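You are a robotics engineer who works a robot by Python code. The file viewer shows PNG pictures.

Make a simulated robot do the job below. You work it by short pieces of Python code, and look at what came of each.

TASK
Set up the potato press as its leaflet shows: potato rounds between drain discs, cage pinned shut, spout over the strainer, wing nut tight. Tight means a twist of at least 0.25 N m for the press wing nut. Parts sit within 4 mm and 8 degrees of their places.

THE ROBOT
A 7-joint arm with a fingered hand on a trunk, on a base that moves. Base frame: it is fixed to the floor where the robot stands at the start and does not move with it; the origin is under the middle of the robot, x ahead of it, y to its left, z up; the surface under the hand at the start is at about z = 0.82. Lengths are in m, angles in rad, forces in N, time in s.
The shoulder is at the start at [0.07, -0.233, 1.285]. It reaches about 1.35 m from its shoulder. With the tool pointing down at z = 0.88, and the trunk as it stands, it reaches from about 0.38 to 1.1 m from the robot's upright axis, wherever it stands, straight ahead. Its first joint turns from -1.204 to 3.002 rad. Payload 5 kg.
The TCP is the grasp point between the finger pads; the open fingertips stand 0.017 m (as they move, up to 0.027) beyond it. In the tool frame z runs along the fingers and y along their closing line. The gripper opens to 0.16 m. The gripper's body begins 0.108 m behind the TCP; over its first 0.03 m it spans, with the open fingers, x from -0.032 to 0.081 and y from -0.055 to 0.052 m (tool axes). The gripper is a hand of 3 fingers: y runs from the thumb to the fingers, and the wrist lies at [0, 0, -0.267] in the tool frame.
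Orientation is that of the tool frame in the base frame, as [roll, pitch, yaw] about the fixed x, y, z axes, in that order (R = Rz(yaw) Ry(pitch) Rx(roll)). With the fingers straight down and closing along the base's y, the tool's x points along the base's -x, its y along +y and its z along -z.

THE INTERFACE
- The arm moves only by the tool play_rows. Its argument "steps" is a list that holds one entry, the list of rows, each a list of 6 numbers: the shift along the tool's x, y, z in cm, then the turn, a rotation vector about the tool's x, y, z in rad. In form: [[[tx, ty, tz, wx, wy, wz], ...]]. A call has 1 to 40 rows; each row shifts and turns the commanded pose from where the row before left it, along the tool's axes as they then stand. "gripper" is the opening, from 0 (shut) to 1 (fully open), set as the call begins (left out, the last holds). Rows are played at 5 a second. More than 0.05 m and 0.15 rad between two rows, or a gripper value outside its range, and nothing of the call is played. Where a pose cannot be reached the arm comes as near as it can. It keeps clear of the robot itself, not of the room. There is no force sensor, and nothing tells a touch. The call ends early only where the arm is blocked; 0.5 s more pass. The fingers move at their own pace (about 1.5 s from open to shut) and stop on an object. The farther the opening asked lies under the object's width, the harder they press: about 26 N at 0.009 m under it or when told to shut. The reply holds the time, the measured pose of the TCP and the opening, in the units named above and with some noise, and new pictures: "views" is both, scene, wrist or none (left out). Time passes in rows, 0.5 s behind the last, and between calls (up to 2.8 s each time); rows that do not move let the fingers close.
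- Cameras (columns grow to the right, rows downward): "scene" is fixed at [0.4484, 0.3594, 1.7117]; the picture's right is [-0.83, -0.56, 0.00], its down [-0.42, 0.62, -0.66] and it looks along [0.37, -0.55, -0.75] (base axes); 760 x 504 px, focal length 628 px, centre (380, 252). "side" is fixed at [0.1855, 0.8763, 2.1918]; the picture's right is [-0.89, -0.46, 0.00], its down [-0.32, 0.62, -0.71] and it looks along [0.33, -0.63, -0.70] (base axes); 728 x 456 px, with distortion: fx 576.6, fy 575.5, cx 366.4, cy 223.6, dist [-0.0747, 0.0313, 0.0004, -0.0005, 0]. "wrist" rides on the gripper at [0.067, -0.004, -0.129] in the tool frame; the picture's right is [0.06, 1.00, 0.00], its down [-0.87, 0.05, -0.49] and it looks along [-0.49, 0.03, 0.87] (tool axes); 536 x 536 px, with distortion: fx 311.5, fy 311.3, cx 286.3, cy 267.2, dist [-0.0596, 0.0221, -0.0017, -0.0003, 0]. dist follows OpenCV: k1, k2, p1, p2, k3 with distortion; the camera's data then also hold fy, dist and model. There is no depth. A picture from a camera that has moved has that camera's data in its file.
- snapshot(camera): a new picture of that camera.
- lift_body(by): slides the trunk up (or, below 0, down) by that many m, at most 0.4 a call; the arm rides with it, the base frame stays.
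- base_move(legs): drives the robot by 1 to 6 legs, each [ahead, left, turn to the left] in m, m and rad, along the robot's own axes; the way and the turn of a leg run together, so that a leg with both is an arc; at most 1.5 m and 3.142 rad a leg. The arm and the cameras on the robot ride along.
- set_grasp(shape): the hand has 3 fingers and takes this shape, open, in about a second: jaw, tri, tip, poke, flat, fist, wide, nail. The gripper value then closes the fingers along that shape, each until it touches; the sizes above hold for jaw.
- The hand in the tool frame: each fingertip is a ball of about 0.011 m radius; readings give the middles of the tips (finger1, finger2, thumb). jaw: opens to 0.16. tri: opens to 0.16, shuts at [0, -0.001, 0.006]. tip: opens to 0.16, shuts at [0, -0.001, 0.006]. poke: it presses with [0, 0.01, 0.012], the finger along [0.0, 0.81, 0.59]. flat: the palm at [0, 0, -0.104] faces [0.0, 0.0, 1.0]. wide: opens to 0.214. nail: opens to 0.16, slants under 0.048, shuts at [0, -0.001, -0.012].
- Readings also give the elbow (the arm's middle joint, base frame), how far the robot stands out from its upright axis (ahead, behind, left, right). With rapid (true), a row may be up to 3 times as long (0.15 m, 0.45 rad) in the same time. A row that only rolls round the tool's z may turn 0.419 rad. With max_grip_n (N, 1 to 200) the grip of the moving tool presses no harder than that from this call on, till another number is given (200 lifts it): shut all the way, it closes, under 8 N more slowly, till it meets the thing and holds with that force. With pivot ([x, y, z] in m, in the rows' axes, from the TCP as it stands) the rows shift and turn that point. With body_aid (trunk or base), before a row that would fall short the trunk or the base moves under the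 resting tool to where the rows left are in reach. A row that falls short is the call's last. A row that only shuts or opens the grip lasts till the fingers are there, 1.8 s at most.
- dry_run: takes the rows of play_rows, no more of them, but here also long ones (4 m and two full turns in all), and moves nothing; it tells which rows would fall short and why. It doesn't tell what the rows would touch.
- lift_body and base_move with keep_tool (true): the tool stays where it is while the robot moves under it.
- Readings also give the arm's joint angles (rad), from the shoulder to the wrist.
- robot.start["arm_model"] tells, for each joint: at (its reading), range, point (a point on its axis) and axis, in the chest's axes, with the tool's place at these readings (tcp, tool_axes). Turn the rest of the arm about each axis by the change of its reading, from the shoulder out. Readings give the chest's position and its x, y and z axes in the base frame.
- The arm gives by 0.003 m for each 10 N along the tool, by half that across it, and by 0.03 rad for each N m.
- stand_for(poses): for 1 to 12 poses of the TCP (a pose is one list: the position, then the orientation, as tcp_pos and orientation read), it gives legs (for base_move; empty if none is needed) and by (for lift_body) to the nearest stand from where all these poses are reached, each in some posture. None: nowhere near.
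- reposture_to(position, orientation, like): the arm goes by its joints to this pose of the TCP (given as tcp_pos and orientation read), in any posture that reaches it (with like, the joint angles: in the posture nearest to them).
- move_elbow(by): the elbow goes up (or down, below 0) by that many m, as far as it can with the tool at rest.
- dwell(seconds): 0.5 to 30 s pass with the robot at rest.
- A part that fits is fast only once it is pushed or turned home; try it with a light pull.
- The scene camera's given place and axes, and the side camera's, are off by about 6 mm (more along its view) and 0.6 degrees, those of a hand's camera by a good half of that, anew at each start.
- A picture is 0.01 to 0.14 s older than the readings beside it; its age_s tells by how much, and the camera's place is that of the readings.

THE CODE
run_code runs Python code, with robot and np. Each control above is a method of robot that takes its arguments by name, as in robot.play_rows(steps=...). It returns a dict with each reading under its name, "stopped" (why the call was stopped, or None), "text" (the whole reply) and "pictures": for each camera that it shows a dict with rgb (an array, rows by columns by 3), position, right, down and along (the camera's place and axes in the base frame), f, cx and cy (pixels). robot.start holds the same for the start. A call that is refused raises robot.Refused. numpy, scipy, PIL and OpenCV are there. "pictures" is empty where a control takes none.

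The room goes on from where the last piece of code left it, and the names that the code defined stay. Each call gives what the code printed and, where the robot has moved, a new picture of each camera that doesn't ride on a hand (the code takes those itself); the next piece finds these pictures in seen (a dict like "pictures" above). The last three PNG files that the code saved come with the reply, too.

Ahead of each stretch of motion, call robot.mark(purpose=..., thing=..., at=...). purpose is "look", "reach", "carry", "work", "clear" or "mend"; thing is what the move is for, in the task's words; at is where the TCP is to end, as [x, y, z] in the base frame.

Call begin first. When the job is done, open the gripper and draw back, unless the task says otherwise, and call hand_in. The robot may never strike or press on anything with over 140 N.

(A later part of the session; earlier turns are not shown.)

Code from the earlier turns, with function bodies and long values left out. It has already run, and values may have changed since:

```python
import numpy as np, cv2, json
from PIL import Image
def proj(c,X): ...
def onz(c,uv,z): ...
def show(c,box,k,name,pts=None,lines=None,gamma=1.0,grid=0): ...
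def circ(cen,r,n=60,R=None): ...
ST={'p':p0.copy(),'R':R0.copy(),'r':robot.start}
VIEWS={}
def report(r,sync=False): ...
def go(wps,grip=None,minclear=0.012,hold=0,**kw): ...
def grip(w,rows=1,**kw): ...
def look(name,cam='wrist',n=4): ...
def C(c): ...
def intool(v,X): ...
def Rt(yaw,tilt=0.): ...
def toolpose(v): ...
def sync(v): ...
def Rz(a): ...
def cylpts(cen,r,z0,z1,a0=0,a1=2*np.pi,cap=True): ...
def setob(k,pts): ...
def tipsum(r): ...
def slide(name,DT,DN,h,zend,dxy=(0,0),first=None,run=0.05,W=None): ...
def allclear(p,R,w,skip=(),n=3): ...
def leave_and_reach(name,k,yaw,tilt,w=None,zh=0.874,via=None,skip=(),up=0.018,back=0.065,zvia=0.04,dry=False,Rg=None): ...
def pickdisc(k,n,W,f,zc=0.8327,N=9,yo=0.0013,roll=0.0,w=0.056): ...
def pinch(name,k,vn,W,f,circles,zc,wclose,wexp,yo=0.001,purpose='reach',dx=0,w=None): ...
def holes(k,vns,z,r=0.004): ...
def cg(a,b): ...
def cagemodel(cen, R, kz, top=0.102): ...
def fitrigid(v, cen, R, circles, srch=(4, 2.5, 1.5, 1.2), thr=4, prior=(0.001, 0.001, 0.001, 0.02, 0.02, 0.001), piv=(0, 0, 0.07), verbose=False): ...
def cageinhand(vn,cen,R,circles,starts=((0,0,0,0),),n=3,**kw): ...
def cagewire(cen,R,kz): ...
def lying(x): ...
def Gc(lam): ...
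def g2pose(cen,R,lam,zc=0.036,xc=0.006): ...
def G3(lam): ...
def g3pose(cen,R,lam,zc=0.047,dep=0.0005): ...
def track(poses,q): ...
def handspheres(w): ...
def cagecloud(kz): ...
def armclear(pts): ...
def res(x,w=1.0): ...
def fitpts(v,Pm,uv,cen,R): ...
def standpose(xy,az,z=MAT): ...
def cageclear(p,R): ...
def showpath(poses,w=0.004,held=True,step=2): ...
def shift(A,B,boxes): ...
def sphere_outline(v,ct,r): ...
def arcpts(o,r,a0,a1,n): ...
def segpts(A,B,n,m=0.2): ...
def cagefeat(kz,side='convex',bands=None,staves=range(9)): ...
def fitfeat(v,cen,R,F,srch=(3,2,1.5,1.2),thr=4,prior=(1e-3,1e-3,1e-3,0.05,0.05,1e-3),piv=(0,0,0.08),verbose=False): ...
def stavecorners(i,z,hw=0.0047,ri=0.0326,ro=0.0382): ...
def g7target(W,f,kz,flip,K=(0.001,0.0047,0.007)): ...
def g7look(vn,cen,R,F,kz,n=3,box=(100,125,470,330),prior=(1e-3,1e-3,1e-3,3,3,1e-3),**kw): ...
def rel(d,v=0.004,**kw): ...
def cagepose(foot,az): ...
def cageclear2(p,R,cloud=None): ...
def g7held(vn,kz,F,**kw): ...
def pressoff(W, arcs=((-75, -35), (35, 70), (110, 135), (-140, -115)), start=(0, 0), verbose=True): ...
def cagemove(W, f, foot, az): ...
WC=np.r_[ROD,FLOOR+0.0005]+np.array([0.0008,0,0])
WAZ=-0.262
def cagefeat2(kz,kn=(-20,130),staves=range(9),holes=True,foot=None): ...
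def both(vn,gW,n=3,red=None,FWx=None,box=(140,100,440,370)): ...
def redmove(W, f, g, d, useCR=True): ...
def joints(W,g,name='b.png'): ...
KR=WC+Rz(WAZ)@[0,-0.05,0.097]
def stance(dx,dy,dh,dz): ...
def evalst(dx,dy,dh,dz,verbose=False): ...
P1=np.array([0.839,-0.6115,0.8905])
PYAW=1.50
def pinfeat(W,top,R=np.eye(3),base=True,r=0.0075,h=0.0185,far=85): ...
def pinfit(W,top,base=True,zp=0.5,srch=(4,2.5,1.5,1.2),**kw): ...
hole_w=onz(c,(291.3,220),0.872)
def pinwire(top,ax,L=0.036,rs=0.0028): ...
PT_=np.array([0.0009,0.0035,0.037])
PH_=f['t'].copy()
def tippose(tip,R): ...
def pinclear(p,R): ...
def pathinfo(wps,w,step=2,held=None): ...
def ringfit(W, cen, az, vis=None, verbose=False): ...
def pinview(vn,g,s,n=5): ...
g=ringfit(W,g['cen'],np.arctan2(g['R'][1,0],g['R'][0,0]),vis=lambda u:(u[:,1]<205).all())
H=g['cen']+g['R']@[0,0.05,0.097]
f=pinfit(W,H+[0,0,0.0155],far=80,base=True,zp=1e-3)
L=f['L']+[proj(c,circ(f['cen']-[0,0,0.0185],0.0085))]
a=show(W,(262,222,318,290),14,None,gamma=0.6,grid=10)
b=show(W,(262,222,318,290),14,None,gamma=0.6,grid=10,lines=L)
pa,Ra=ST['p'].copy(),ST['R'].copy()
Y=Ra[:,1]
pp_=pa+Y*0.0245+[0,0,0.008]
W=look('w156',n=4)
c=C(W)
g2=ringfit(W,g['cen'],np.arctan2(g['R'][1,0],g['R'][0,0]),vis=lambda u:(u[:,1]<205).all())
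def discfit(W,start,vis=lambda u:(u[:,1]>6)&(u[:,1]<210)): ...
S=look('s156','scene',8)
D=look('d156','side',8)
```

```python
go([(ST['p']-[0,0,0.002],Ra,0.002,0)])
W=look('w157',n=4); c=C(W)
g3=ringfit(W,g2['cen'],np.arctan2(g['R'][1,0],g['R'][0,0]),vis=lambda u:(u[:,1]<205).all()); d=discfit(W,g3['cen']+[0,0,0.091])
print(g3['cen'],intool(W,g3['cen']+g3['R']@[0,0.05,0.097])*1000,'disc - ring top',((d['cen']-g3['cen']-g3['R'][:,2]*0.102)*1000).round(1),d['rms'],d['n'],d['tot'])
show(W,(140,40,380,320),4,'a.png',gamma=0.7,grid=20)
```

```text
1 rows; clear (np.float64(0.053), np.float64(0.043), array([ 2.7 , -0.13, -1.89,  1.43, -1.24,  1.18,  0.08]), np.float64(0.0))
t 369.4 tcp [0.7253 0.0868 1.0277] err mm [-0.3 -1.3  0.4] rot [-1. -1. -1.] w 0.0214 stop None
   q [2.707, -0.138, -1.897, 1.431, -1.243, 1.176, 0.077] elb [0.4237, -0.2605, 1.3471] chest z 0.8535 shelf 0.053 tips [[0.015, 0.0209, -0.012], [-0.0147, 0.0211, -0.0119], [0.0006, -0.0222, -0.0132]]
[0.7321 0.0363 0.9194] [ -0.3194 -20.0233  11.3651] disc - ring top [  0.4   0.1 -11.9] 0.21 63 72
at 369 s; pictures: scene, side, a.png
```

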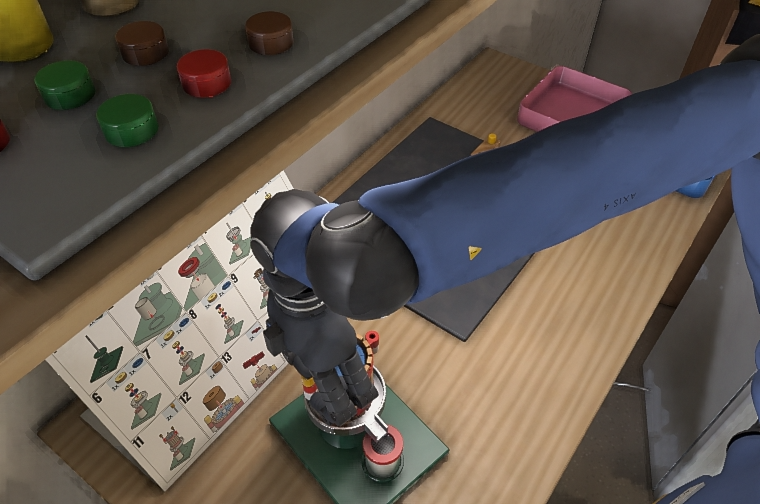

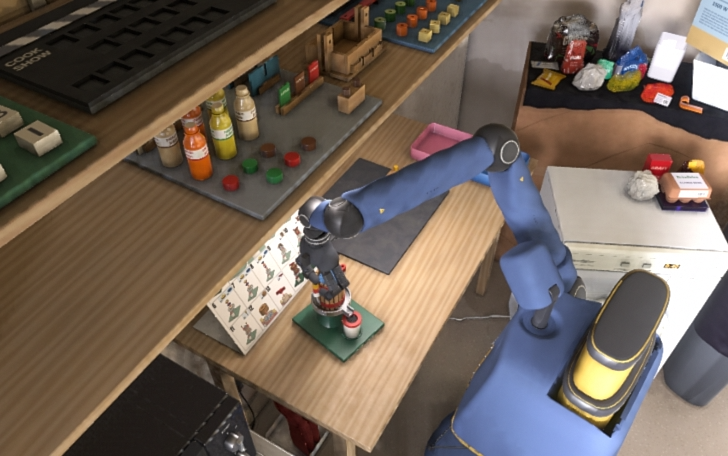

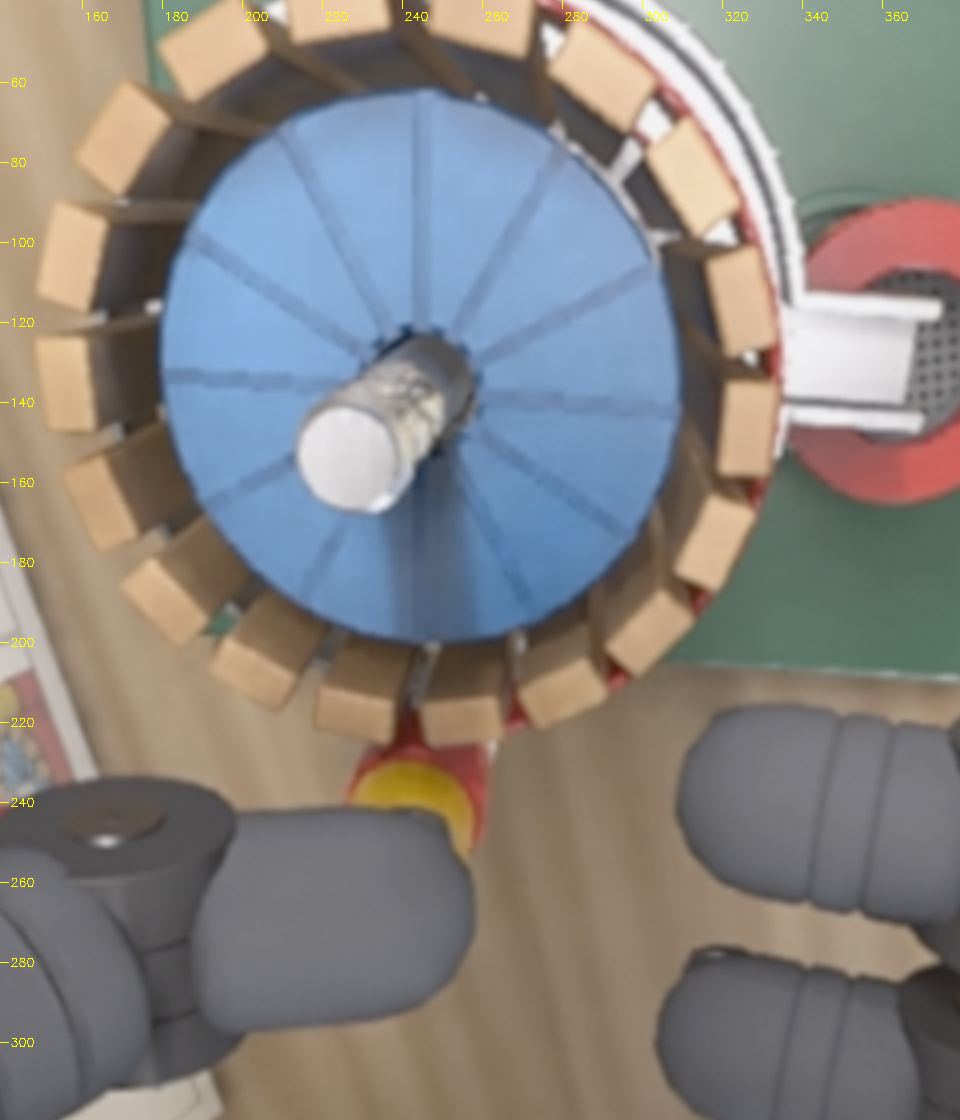

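```python
sync(W); pa=ST['p'].copy()
Rp=Rt(PYAW); ph=np.r_[P1[:2],0.903]-Rp[:,1]*0.0055
wps=[(pa+[0,0,0.014],Ra,0.012,0.008),(pa+Y*0.05+[0,0,0.036],Ra,0.025,0.025),(np.array([0.655,-0.04,1.06]),Ra,0.04,0.05),(np.array([0.76,-0.42,0.98]),Rt(1.45),0.048,0.08),(ph+[-0.003,0.006,0.022],Rp,0.04,0.015),(ph,Rp,0.012,0)]
pathinfo(wps,0.021,2)
```

```text
0 [0.726 0.09  1.037] [ 2.72 -0.14 -1.91  1.42 -1.25  1.2   0.06] 0.0 sh 0.046 hd 0.026 [(4.6, 'pin2')] 
2 [0.696 0.097 1.055] [ 2.76 -0.13 -1.88  1.43 -1.27  1.22  0.07] 0.0 sh 0.047 hd 0.023 [(27.0, 'pin2')] 
4 [0.67  0.053 1.062] [ 2.77 -0.03 -1.85  1.54 -1.28  1.2   0.09] 0.0 sh 0.048 hd 0.056 [(18.3, 'rod')] 
6 [ 0.66  -0.024  1.059] [ 2.77  0.1  -1.86  1.67 -1.29  1.17  0.07] 0.0 sh 0.053 hd 0.095 [(52.8, 'rcage')] 
8 [ 0.674 -0.11   1.045] [ 2.77  0.21 -1.94  1.75 -1.28  1.13 -0.04] 0.0 sh 0.057 hd 0.122 [(90.7, 'rcage')] 
10 [ 0.699 -0.199  1.027] [ 2.78  0.3  -2.06  1.8  -1.28  1.09 -0.2 ] 0.0 sh 0.051 hd 0.142 [(154.5, 'rcage')] 
12 [ 0.723 -0.288  1.008] [ 2.78  0.37 -2.19  1.8  -1.29  1.04 -0.37] 0.0 sh 0.054 hd 0.156 [(167.4, 'block')] 
14 [ 0.748 -0.376  0.989] [ 2.78  0.42 -2.33  1.77 -1.3   1.   -0.57] 0.0 sh 0.066 hd 0.166 [(141.9, 'block')] 
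16 [ 0.775 -0.452  0.97 ] [ 2.76  0.45 -2.45  1.71 -1.3   0.97 -0.73] 0.0 sh 0.079 hd 0.173 [(122.9, 'nut')] 
18 [ 0.805 -0.522  0.95 ] [ 2.72  0.46 -2.55  1.62 -1.29  0.94 -0.88] 0.0 sh 0.093 hd 0.176 [(82.6, 'holder')] 
20 [ 0.83  -0.579  0.933] [ 2.65  0.48 -2.57  1.52 -1.35  0.91 -1.02] 0.0 sh 0.107 hd 0.183 [(46.6, 'pin1')] 
22 [ 0.842 -0.607  0.919] [ 2.61  0.5  -2.57  1.47 -1.37  0.88 -1.09] 0.0 sh 0.119 hd 0.188 [(30.8, 'pin1')] 
24 [ 0.844 -0.612  0.903] [ 2.59  0.52 -2.56  1.49 -1.35  0.86 -1.07] 0.0 sh 0.131 hd 0.191 [(15.4, 'pin1')] 
(np.float64(0.044), np.float64(0.037), array([ 2.6 ,  0.51, -2.56,  1.5 , -1.33,  0.86, -1.05]), np.float64(0.0))
every row is in reach
fingertips at the last pose, as now bent (base frame): [[0.823, -0.627, 0.916], [0.824, -0.597, 0.916], [0.866, -0.615, 0.918]]
at 369 s; pictures: scene, side
```

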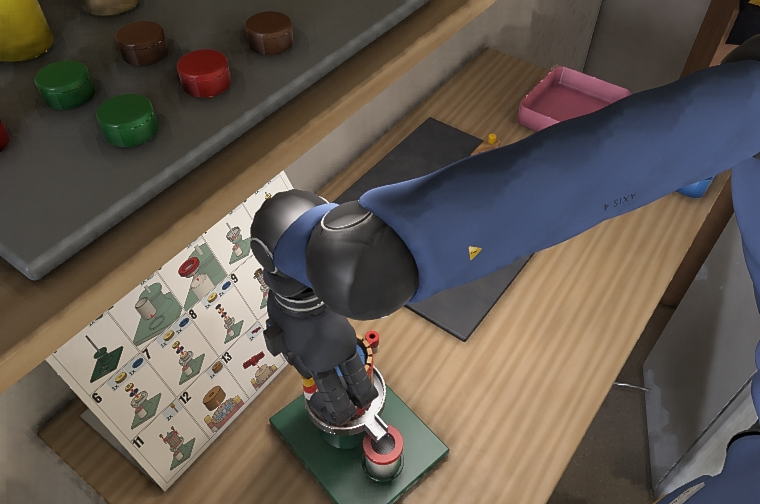

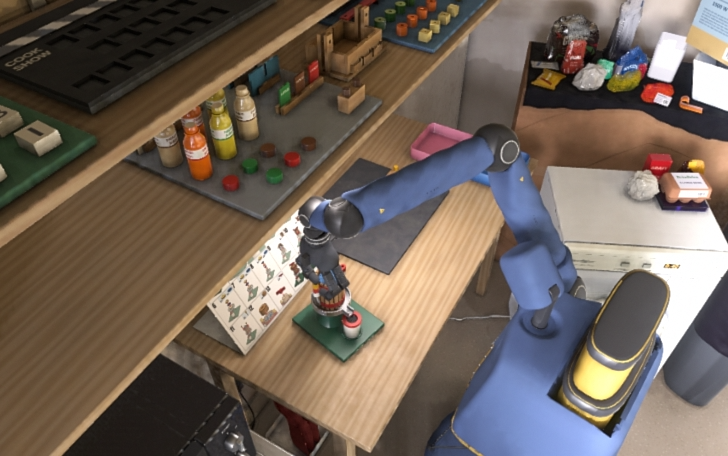

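```python
wps[1]=(pa+Y*0.056+[0,0,0.038],Ra,0.025,0.022)
robot.mark(purpose='reach',thing='second yellow pin',at=[float(ph[0]),float(ph[1]),0.872])
go(wps)
W=look('w158',n=4); c=C(W); f=pinfit(W,P1,zp=2)
show(W,(200,150,380,340),5,'a.png',gamma=0.8,lines=f['L'],grid=20)
S=look('s158','scene',8); show(S,(285,320,415,440),8,'b.png',gamma=0.8,grid=10)
```

```text
25 rows; clear (np.float64(0.044), np.float64(0.036), array([ 2.6 ,  0.51, -2.56,  1.5 , -1.33,  0.86, -1.05]), np.float64(0.0))
t 375.3 tcp [ 0.8463 -0.6145  0.9039] err mm [ 1.8 -2.6  0.9] rot [-2. -1. -4.] w 0.0205 stop None
   q [2.597, 0.513, -2.552, 1.485, -1.363, 0.855, -1.066] elb [0.3965, -0.632, 1.2672] chest z 0.8535 shelf 0.132 tips [[0.015, 0.0209, -0.012], [-0.0147, 0.0211, -0.0119], [0.0, -0.0216, -0.013]]
pin top [ 0.8402 -0.6118  0.8904] in tool [-1.5  4.8 14.5] 0.23 34 42
at 375 s; pictures: scene, side, a.png, b.png
```

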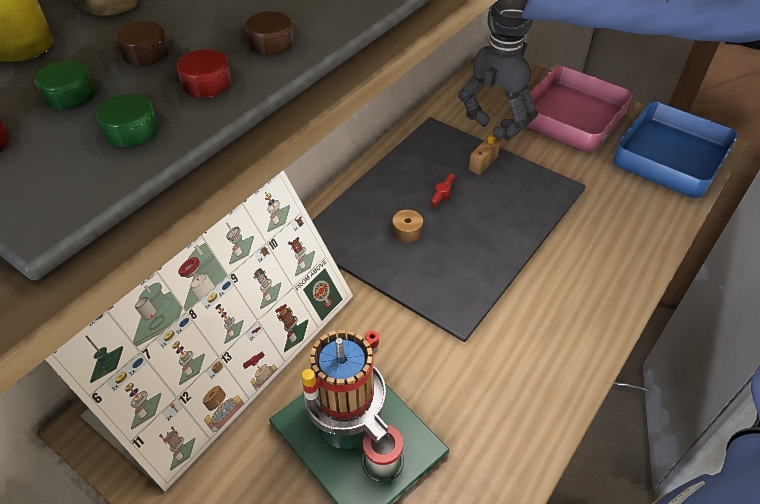

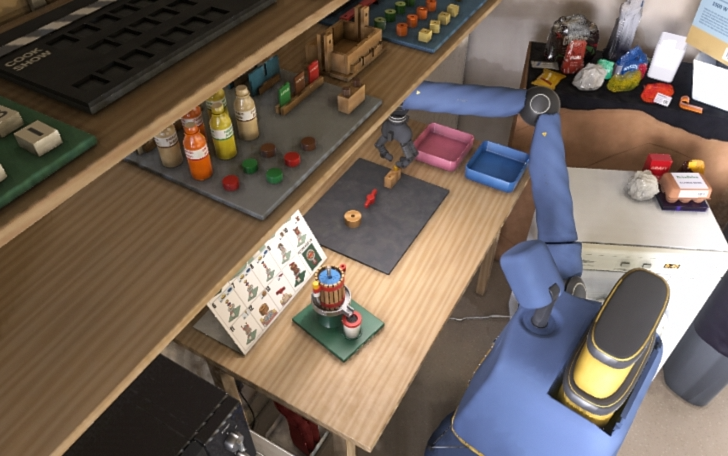

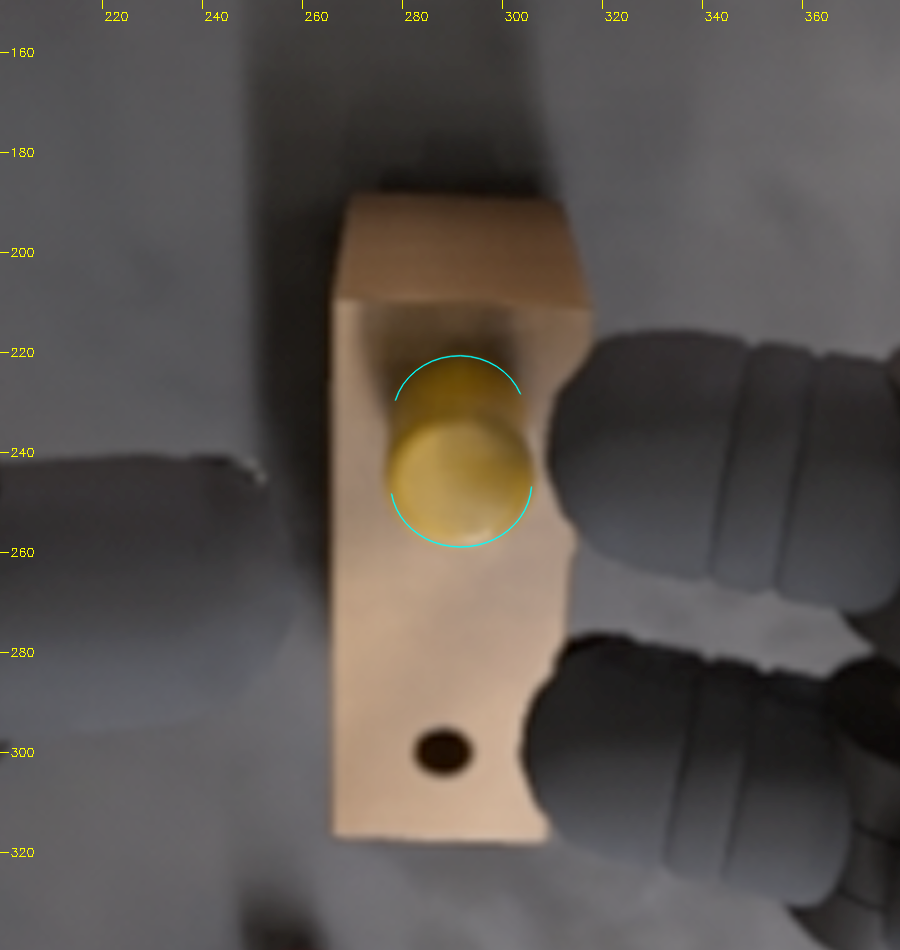

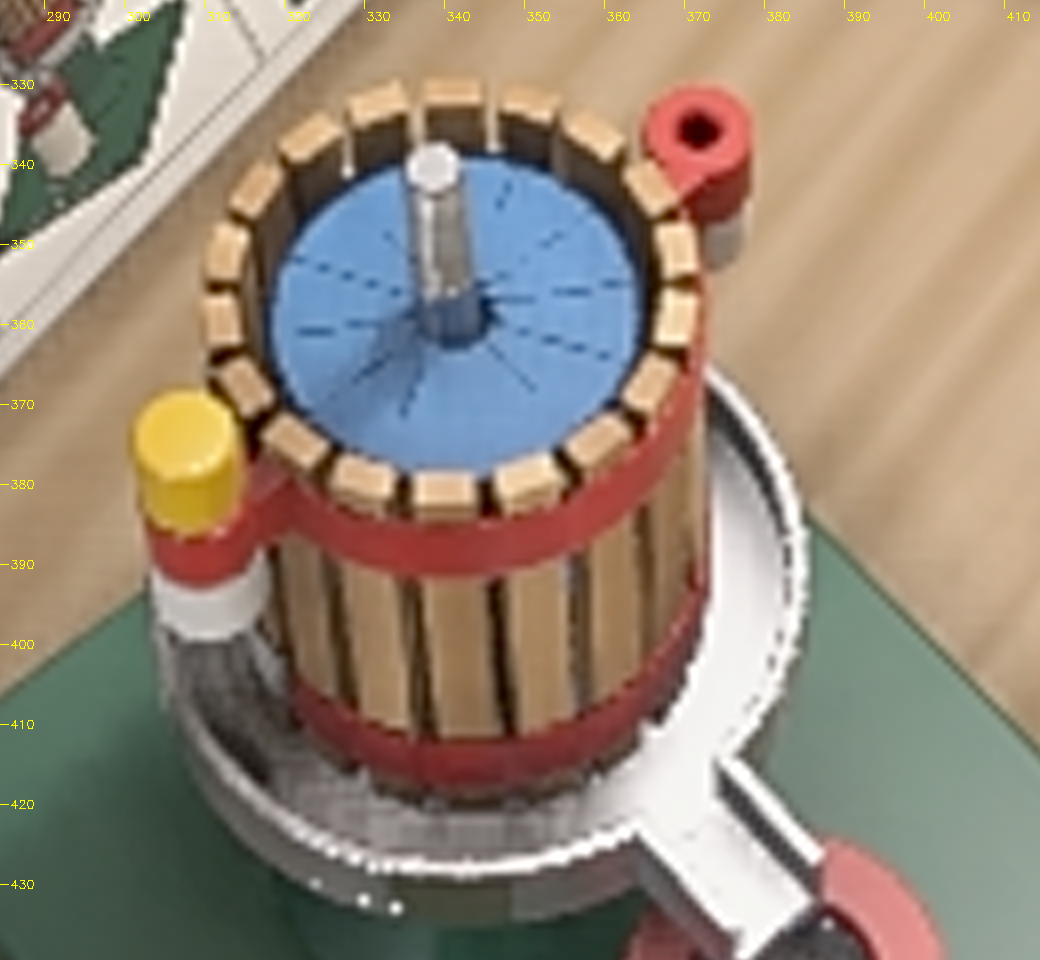

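```python
Rw=toolpose(W)[1]; Rc=Rt(PYAW)@Rw.T@ST['R']
KP=np.array([0.0008,0.0046,-0.0185]); pg=np.r_[f['cen'][:2],0.8905]-Rt(PYAW)@KP; sync(W); print(pg,ST['p'])
go([(np.r_[pg[:2],pg[2]+0.018],Rc,0.008,0.004),(pg+[0,0,0.0003],Rc,0.006,0)],hold=1)
W=look('w159',n=4); c=C(W); f=pinfit(W,f['cen'],far=60)
show(W,(200,180,380,340),5,'a.png',gamma=0.8,lines=f['L'],grid=20)
```

```text
[ 0.8449 -0.6113  0.872 ] [ 0.8449 -0.6137  0.9049]
5 rows; clear (np.float64(0.136), np.float64(0.136), array([ 2.57,  0.54, -2.53,  1.53, -1.33,  0.81, -1.02]), np.float64(0.0))
t 376.6 tcp [ 0.8441 -0.6113  0.8727] err mm [-0.8  0.   0.4] rot [2. 2. 0.] w 0.0205 stop None
   q [2.571, 0.546, -2.525, 1.536, -1.33, 0.805, -1.018] elb [0.3987, -0.6526, 1.2504] chest z 0.8535 shelf 0.154 tips [[0.015, 0.0209, -0.012], [-0.0147, 0.0211, -0.0119], [0.0, -0.0216, -0.013]]
pin top [ 0.8396 -0.6115  0.8894] in tool [  1.9   4.  -17.9] 0.2 38 42
at 377 s; pictures: scene, side, a.png
```

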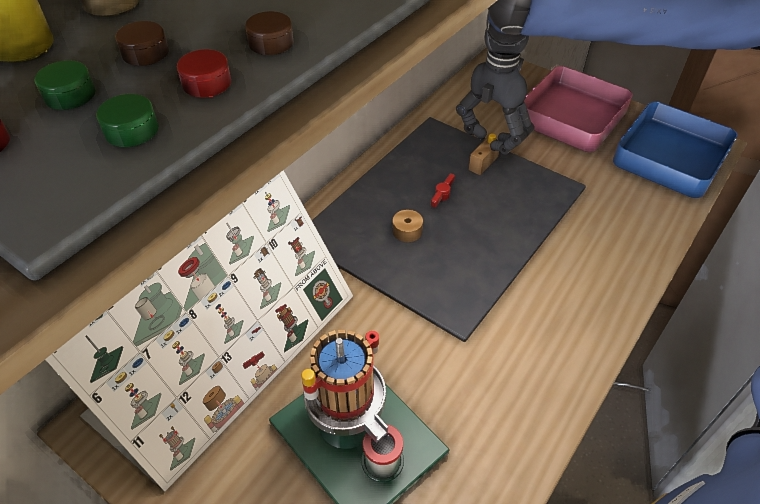

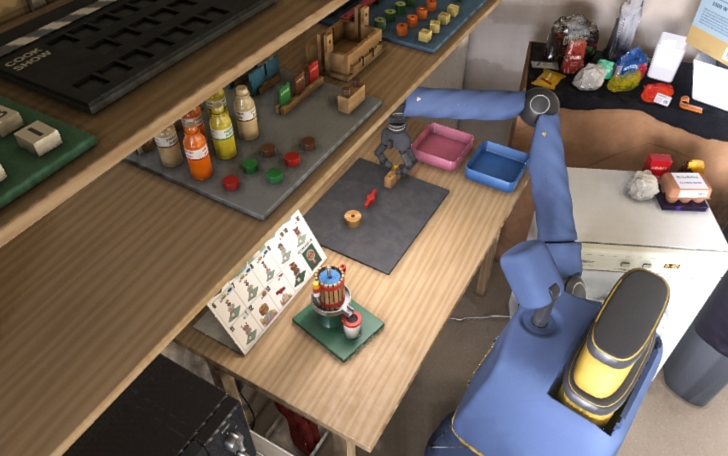

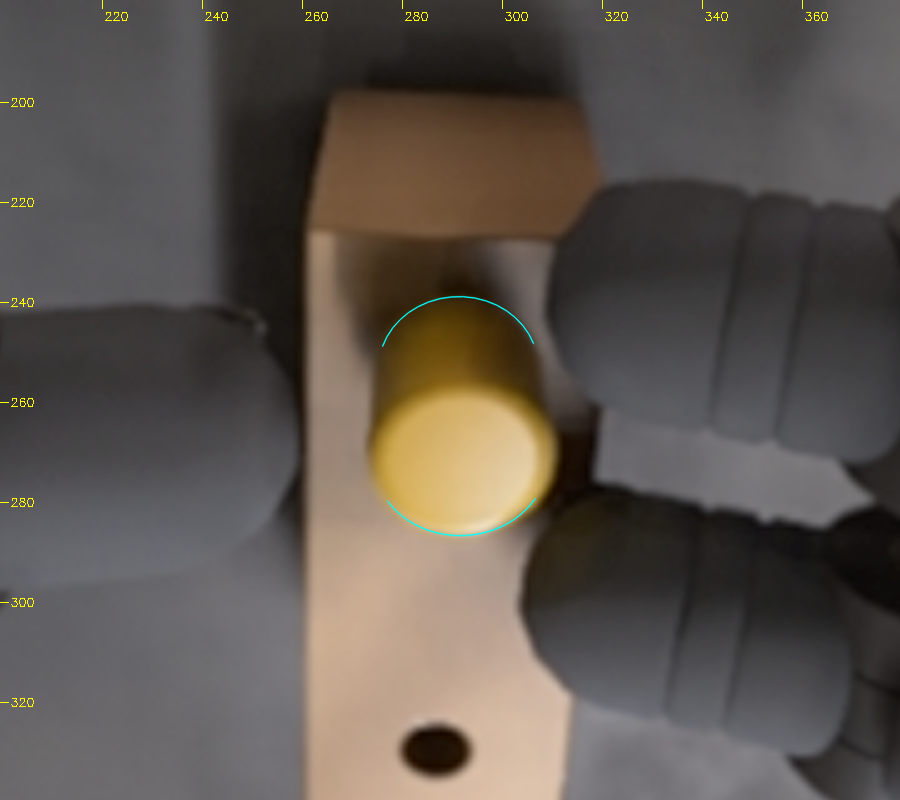

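```python
r=grip(0.0,rows=1,max_grip_n=8)
W=look('w160',n=3); c=C(W); f=pinfit(W,f['cen'],far=50,base=False,zp=3); W0=W
if np.abs(f['t'][:2]-[0.0012,0.0044]).max()<0.0013:
    robot.mark(purpose='carry',thing='second yellow pin',at=[float(KR[0]),float(KR[1]),1.02])
    go([(ST['p']+[0,0,0.012],ST['R'],0.004,0.004),(ST['p']+[0,0,0.047],ST['R'],0.008,0)])
    W=look('w161',n=6); c=C(W); p,Rw=toolpose(W); print(shift(W0,W,[(278,262,308,290)]))
    f=pinfit(W,p+Rw@f['t'],far=70,base=False,zp=3)
    L=[proj(c,x) for x in pinwire(f['cen'],Rw@(PT_-PH_),L=0.037)]
    a=show(W,(262,205,322,295),11,None,gamma=0.7,grid=10,lines=L); b=show(W,(262,205,322,295),11,None,gamma=0.7,grid=10)
    Image.fromarray(np.hstack([a,b])).save('a.png')
else: show(W,(200,180,380,340),5,'a.png',gamma=0.8,lines=f['L'],grid=20)
```

```text
t 377.7 tcp [ 0.8438 -0.6115  0.8728] err mm [-1.1 -0.2  0.5] rot [2. 2. 0.] w 0.007 stop None
   q [2.571, 0.546, -2.527, 1.536, -1.332, 0.806, -1.019] elb [0.3987, -0.6526, 1.2504] chest z 0.8535 shelf 0.153 tips [[0.0153, 0.0101, -0.0123], [-0.0159, 0.0105, -0.0119], [-0.0003, -0.0199, -0.0128]]
pin top [ 0.8414 -0.6097  0.8894] in tool [ -0.1   2.3 -17.6] 0.05 24 24
at 378 s; pictures: scene, side, a.png
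```

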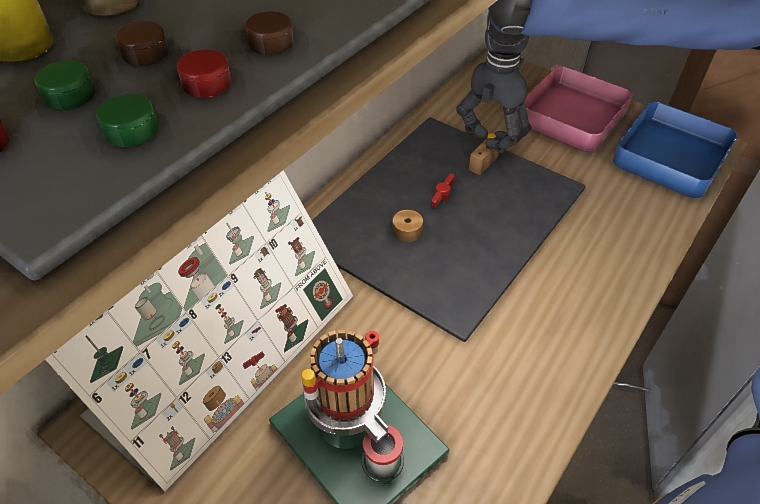

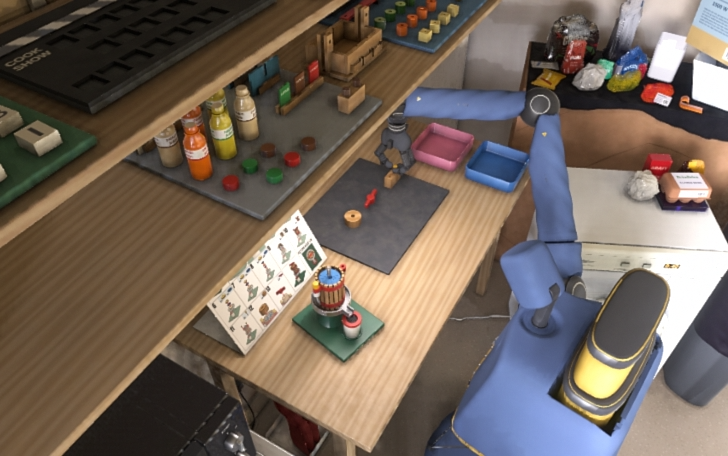

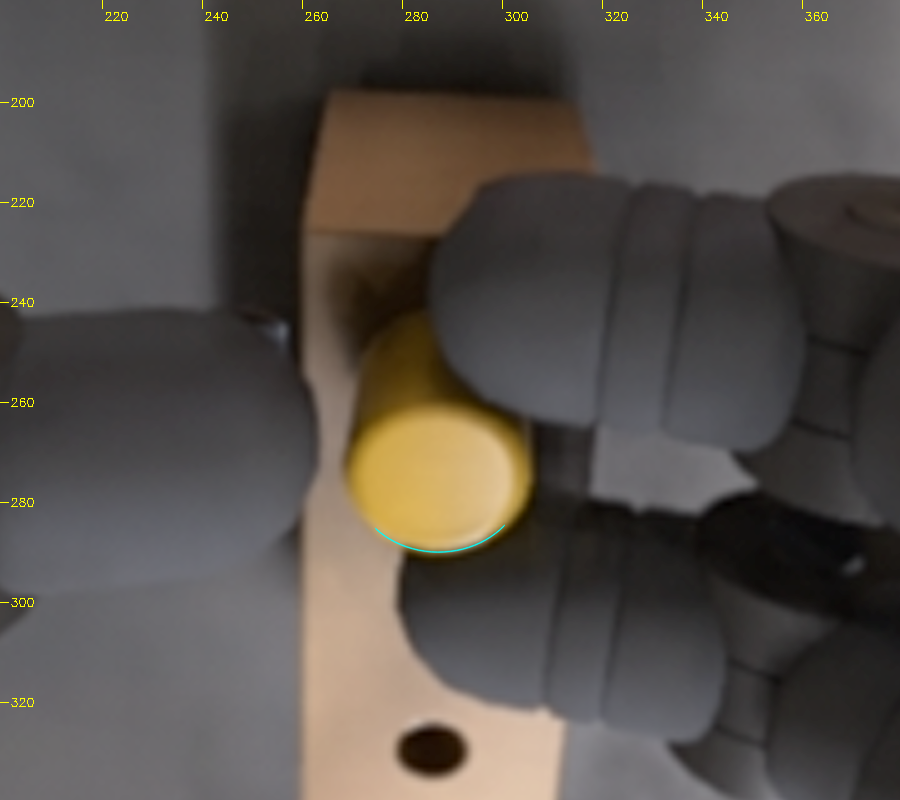

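```python
W=look('w161',n=2); a=show(W,(220,190,340,330),5,None,gamma=0.7,grid=20)
r=robot.dwell(seconds=0.6); report(r)
W=look('w162',n=3); c=C(W); f=pinfit(W,f['cen'],far=50,base=False,zp=3)
Image.fromarray(np.hstack([a,show(W,(220,190,340,330),5,None,gamma=0.7,grid=20)])).save('a.png')
```

```text
t 378.5 tcp [ 0.845  -0.61    0.8711] err mm [ 0.1  1.3 -1.2] rot [ 1. -0.  2.] w 0.0037 stop None
   q [2.571, 0.548, -2.525, 1.536, -1.33, 0.803, -1.018] elb [0.3987, -0.6526, 1.2504] chest z 0.8535 shelf 0.155 tips [[0.0153, 0.0101, -0.0123], [-0.0147, 0.0072, -0.0134], [-0.0005, -0.0182, -0.0123]]
pin top [ 0.8412 -0.6098  0.8894] in tool [  0.    3.2 -18. ] 0.11 24 24
at 378 s; pictures: scene, side, a.png
```

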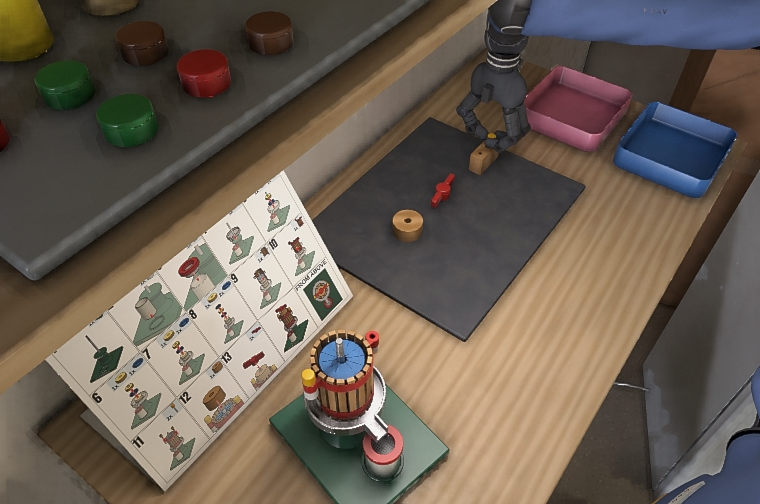

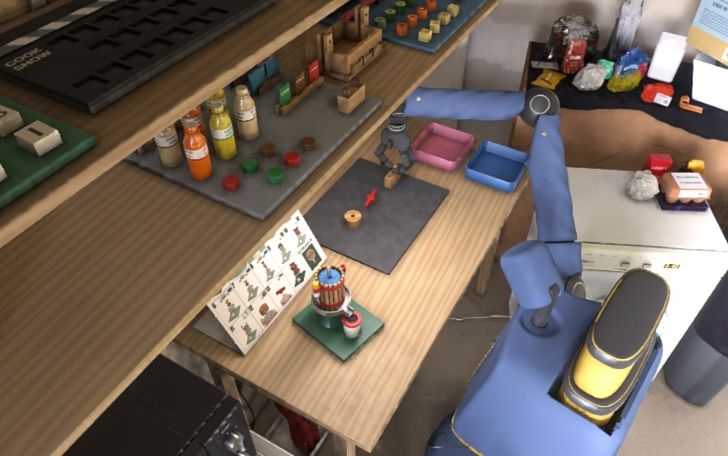

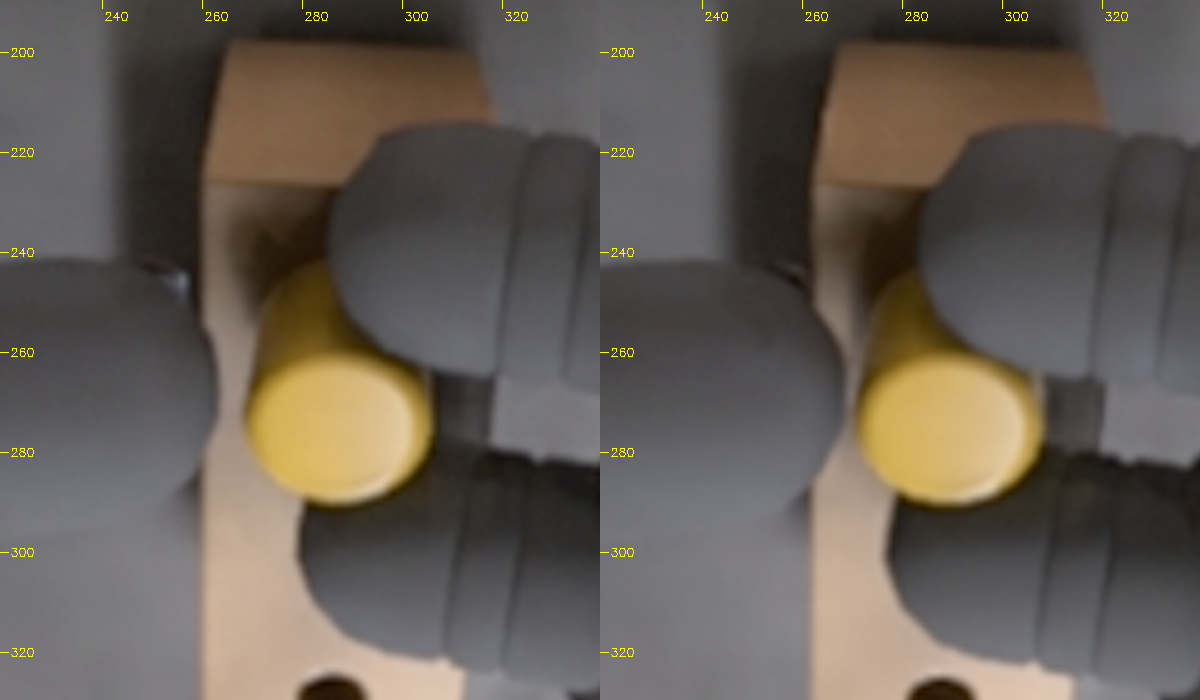

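```python
robot.mark(purpose='mend',thing='second yellow pin',at=[float(v) for v in ST['p']+[0,0,0.0015]])
r=grip(0.018,rows=1,max_grip_n=20)
rel([0.001,0.0,-0.0015])
W=look('w163',n=3); c=C(W); f=pinfit(W,P1,far=60); a=show(W,(220,190,340,330),5,None,gamma=0.7,grid=20,lines=f['L'])
if abs(f['t'][0]-0.0012)<0.0012 and -0.018<f['t'][2]<-0.015:
    r=grip(0.0,rows=1,max_grip_n=8)
    W=look('w164',n=3); c=C(W); f=pinfit(W,f['cen'],far=50,base=False,zp=3)
Image.fromarray(np.hstack([a,show(W,(220,190,340,330),5,None,gamma=0.7,grid=20)])).save('a.png')
```

```text
t 379.8 tcp [ 0.8448 -0.61    0.8712] err mm [-0.1  1.3 -1.1] rot [2. 2. 0.] w 0.0216 stop None
   q [2.571, 0.546, -2.527, 1.534, -1.33, 0.806, -1.019] elb [0.3987, -0.6526, 1.2504] chest z 0.8535 shelf 0.155 tips [[0.0154, 0.0221, -0.0123], [-0.0148, 0.0226, -0.0117], [0.0006, -0.0219, -0.0129]]
1 rows; clear (np.float64(0.153), np.float64(0.153), array([ 2.57,  0.54, -2.53,  1.52, -1.34,  0.82, -1.03]), np.float64(0.0))
t 380.5 tcp [ 0.8451 -0.6121  0.8732] err mm [ 0.3  0.2 -0.6] rot [2. 2. 0.] w 0.0194 stop None
   q [2.571, 0.545, -2.529, 1.529, -1.333, 0.81, -1.025] elb [0.3985, -0.6507, 1.2525] chest z 0.8535 shelf 0.153 tips [[0.0149, 0.0205, -0.0107], [-0.0152, 0.0206, -0.0109], [0.0006, -0.0219, -0.0129]]
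pin top [ 0.8404 -0.6105  0.8906] in tool [  0.2   4.1 -16.7] 0.17 35 42
t 382.0 tcp [ 0.844  -0.6111  0.8727] err mm [-0.8  1.2 -1.1] rot [2. 2. 0.] w 0.0032 stop None
   q [2.571, 0.546, -2.527, 1.532, -1.332, 0.806, -1.021] elb [0.398, -0.6518, 1.2516] chest z 0.8535 shelf 0.154 tips [[0.0145, 0.0103, -0.0116], [-0.0147, 0.0088, -0.0131], [0.0001, -0.0142, -0.0138]]
pin top [ 0.8408 -0.6107  0.8906] in tool [ -0.3   3.8 -17.3] 0.1 24 24
at 382 s; pictures: scene, side, a.png
```

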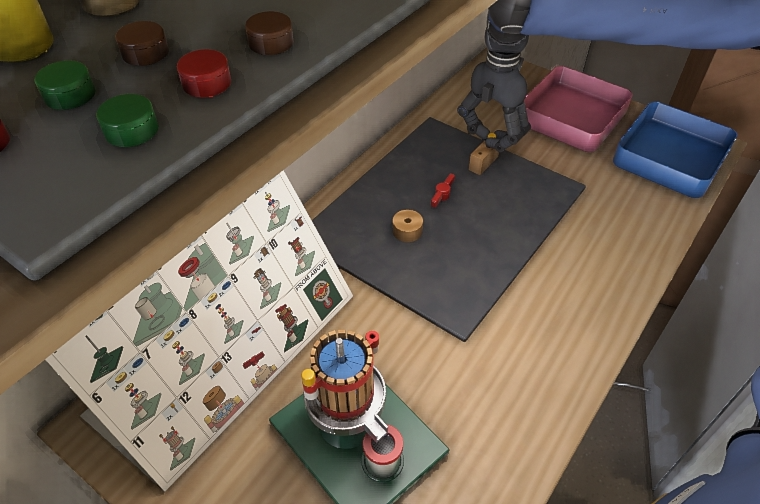

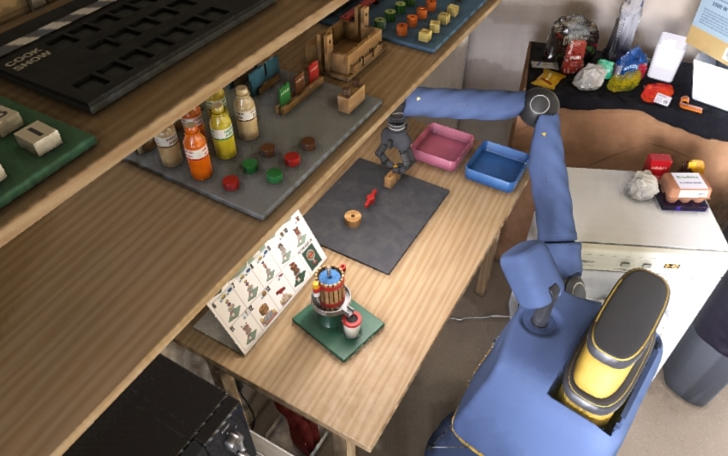

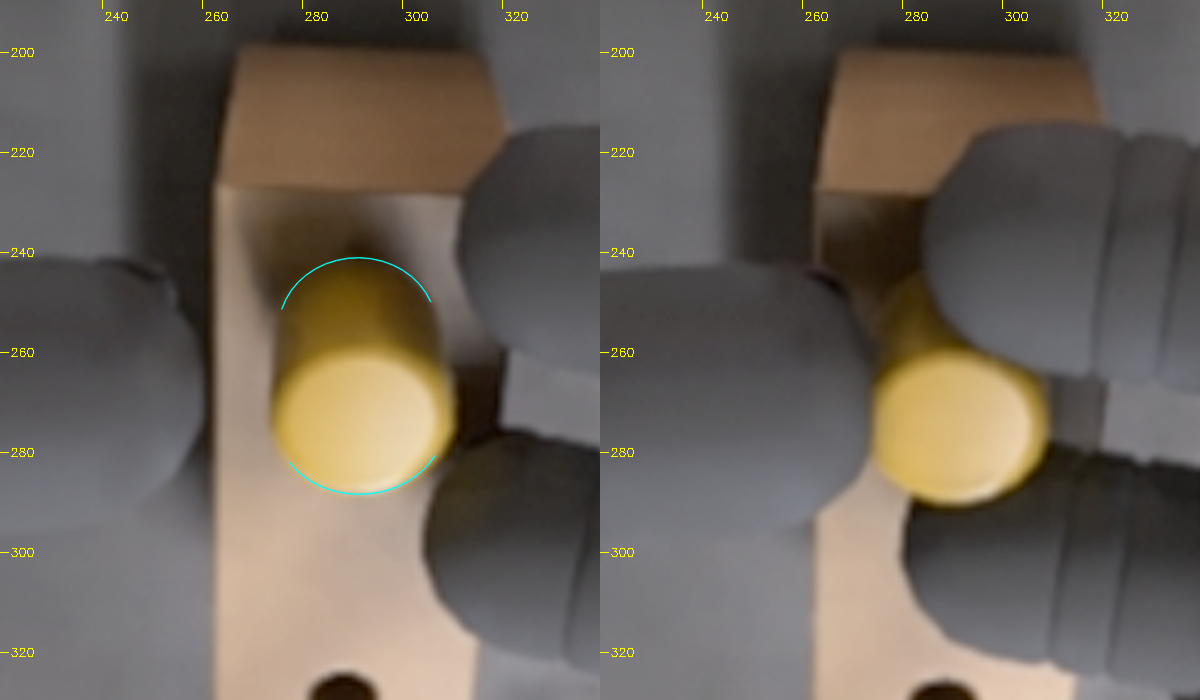

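```python
W0=W
robot.mark(purpose='carry',thing='second yellow pin',at=[float(KR[0]),float(KR[1]),1.02])
go([(ST['p']+[0,0,0.012],ST['R'],0.004,0.004),(ST['p']+[0,0,0.046],ST['R'],0.008,0)])
W=look('w165',n=8); c=C(W); p,Rw=toolpose(W); print(shift(W0,W,[(278,262,308,290)]))
f=pinfit(W,p+Rw@f['t'],far=70,base=False,zp=3)
L=[proj(c,x) for x in pinwire(f['cen'],Rw[:,2],L=0.037)]
a=show(W,(262,205,322,295),11,None,gamma=0.7,grid=10,lines=L); b=show(W,(262,205,322,295),11,None,gamma=0.7,grid=10)
Image.fromarray(np.hstack([a,b])).save('a.png')
S=look('s165','scene',8); show(S,(460,95,530,175),11,'b.png',gamma=0.7,grid=10)
```

```text
8 rows; clear (np.float64(0.121), np.float64(0.121), array([ 2.6 ,  0.49, -2.56,  1.45, -1.39,  0.89, -1.11]), np.float64(0.0))
t 384.1 tcp [ 0.8445 -0.6124  0.9178] err mm [-0.3 -0.1 -2. ] rot [-2.  5. -1.] w 0.0015 stop None
   q [2.601, 0.496, -2.552, 1.457, -1.398, 0.876, -1.112] elb [0.3998, -0.6263, 1.268] chest z 0.8535 shelf 0.123 tips [[0.0146, 0.009, -0.0118], [-0.0147, 0.0088, -0.0131], [0.0001, -0.0142, -0.0138]]
[(0.82, 0.23, 0.98)]
pin top [ 0.8404 -0.6094  0.9363] in tool [ -0.5   4.2 -17.3] 0.19 23 24
at 384 s; pictures: scene, side, a.png, b.png
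```

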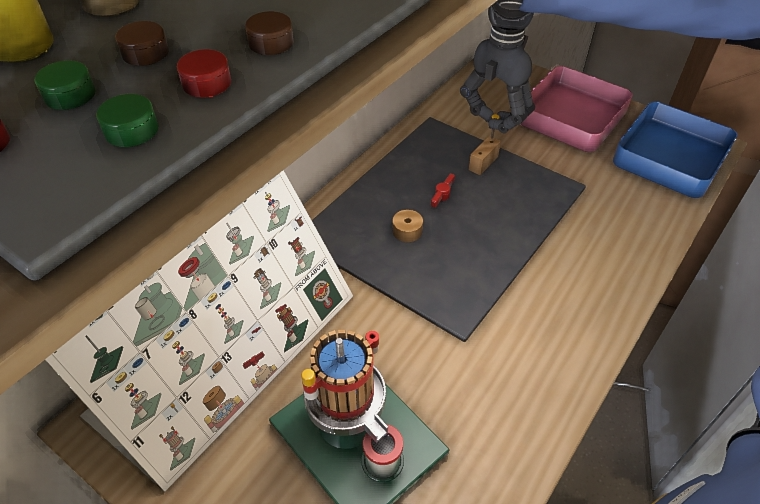

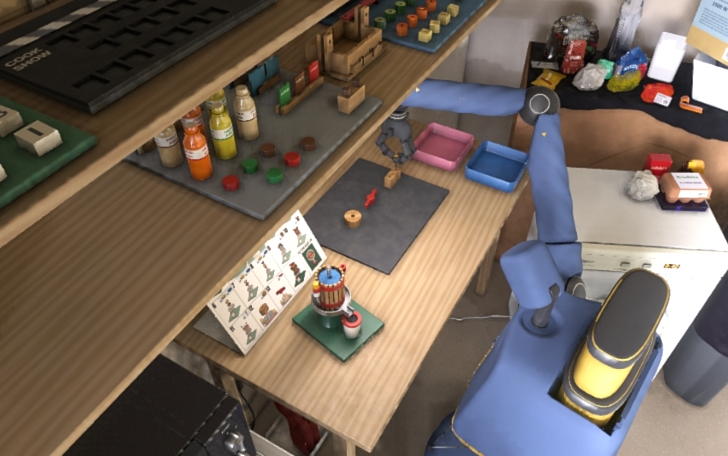

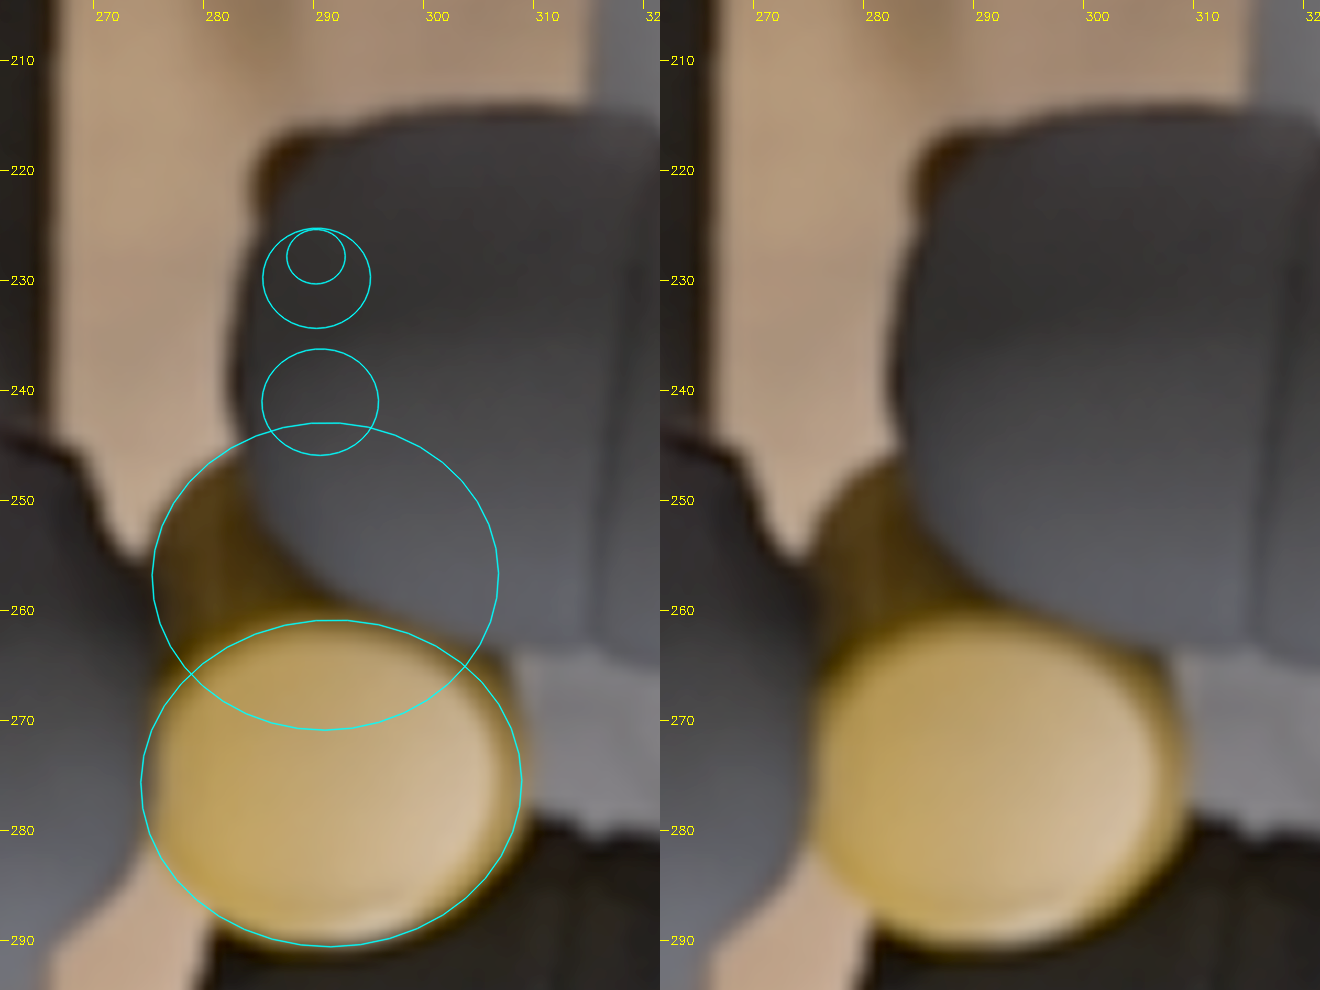

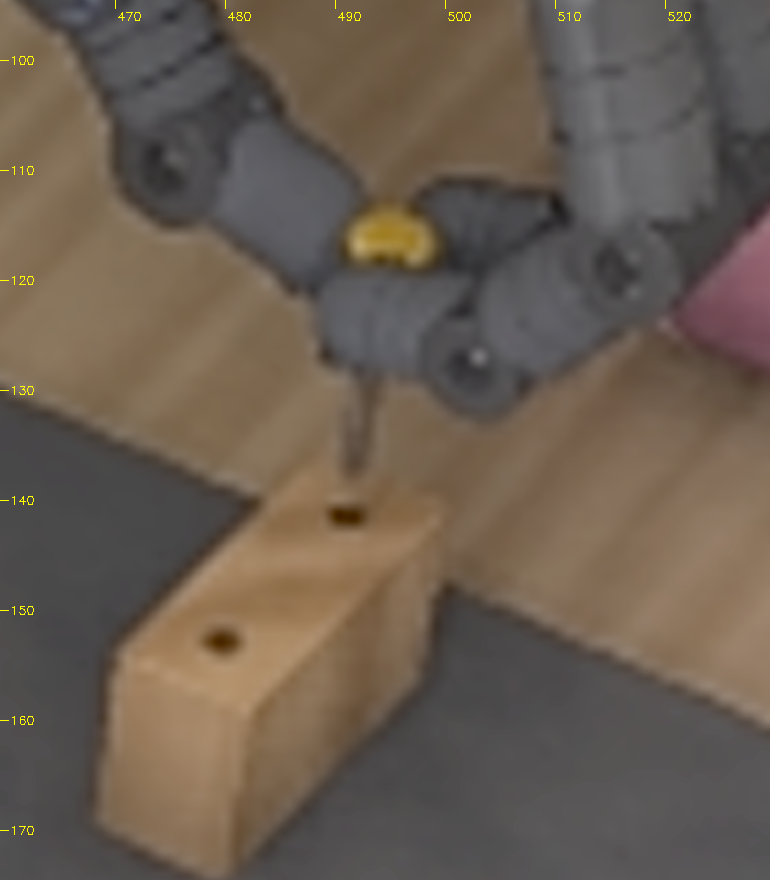

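```python
h2=onz(c,(290,221),0.872); print('hole now',intool(W,h2)*1000,'| first pin',intool(VIEWS['w147'],hole_w)*1000,PT_*1000)
cs=C(S); hs=onz(cs,(491.1,141.4),0.872); print([proj(cs,np.r_[hs[:2],z]).round(2) for z in (0.880,0.882)])
def blob(im,box,dark=True):
    x0,y0,x1,y1=box; a=im[y0:y1,x0:x1].astype(float); bg=np.median(np.r_[a[:,0],a[:,-1]],axis=0); w=np.linalg.norm(a-bg,axis=-1); w=np.maximum(0,w-0.3*w.max())
    return [(y0+i,round(float((w[i]*np.arange(x0,x1)).sum()/max(w[i].sum(),1e-6)),2),round(float(w[i].sum()))) for i in range(y1-y0)]
print(blob(S['f32'],(487,129,497,144))); print(blob(VIEWS['s147']['f32'],(475,144,485,155)))
```

```text
hole now [ 0.3732  4.0994 47.0655] | first pin [ 0.8618  4.8585 47.5989] [ 0.9  3.5 37. ]
[array([[491.62, 138.3 ]]), array([[491.75, 137.52]])]
[(129, 493.53, 80), (130, 493.23, 45), (131, 493.22, 33), (132, 493.0, 21), (133, 493.0, 19), (134, 492.3, 38), (135, 492.15, 36), (136, 491.8, 42), (137, 491.63, 41), (138, 487.0, 7), (139, 487.0, 4), (140, 490.0, 1), (141, 491.1, 182), (142, 491.09, 143), (143, 491.76, 7)]
[(144, 477.43, 206), (145, 477.27, 207), (146, 476.97, 161), (147, 476.89, 135), (148, 476.98, 88), (149, 476.28, 25), (150, 475.49, 35), (151, 476.63, 17), (152, 479.77, 114), (153, 479.75, 244), (154, 479.74, 248)]
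at 384 s; pictures: none, as the robot has not moved
```

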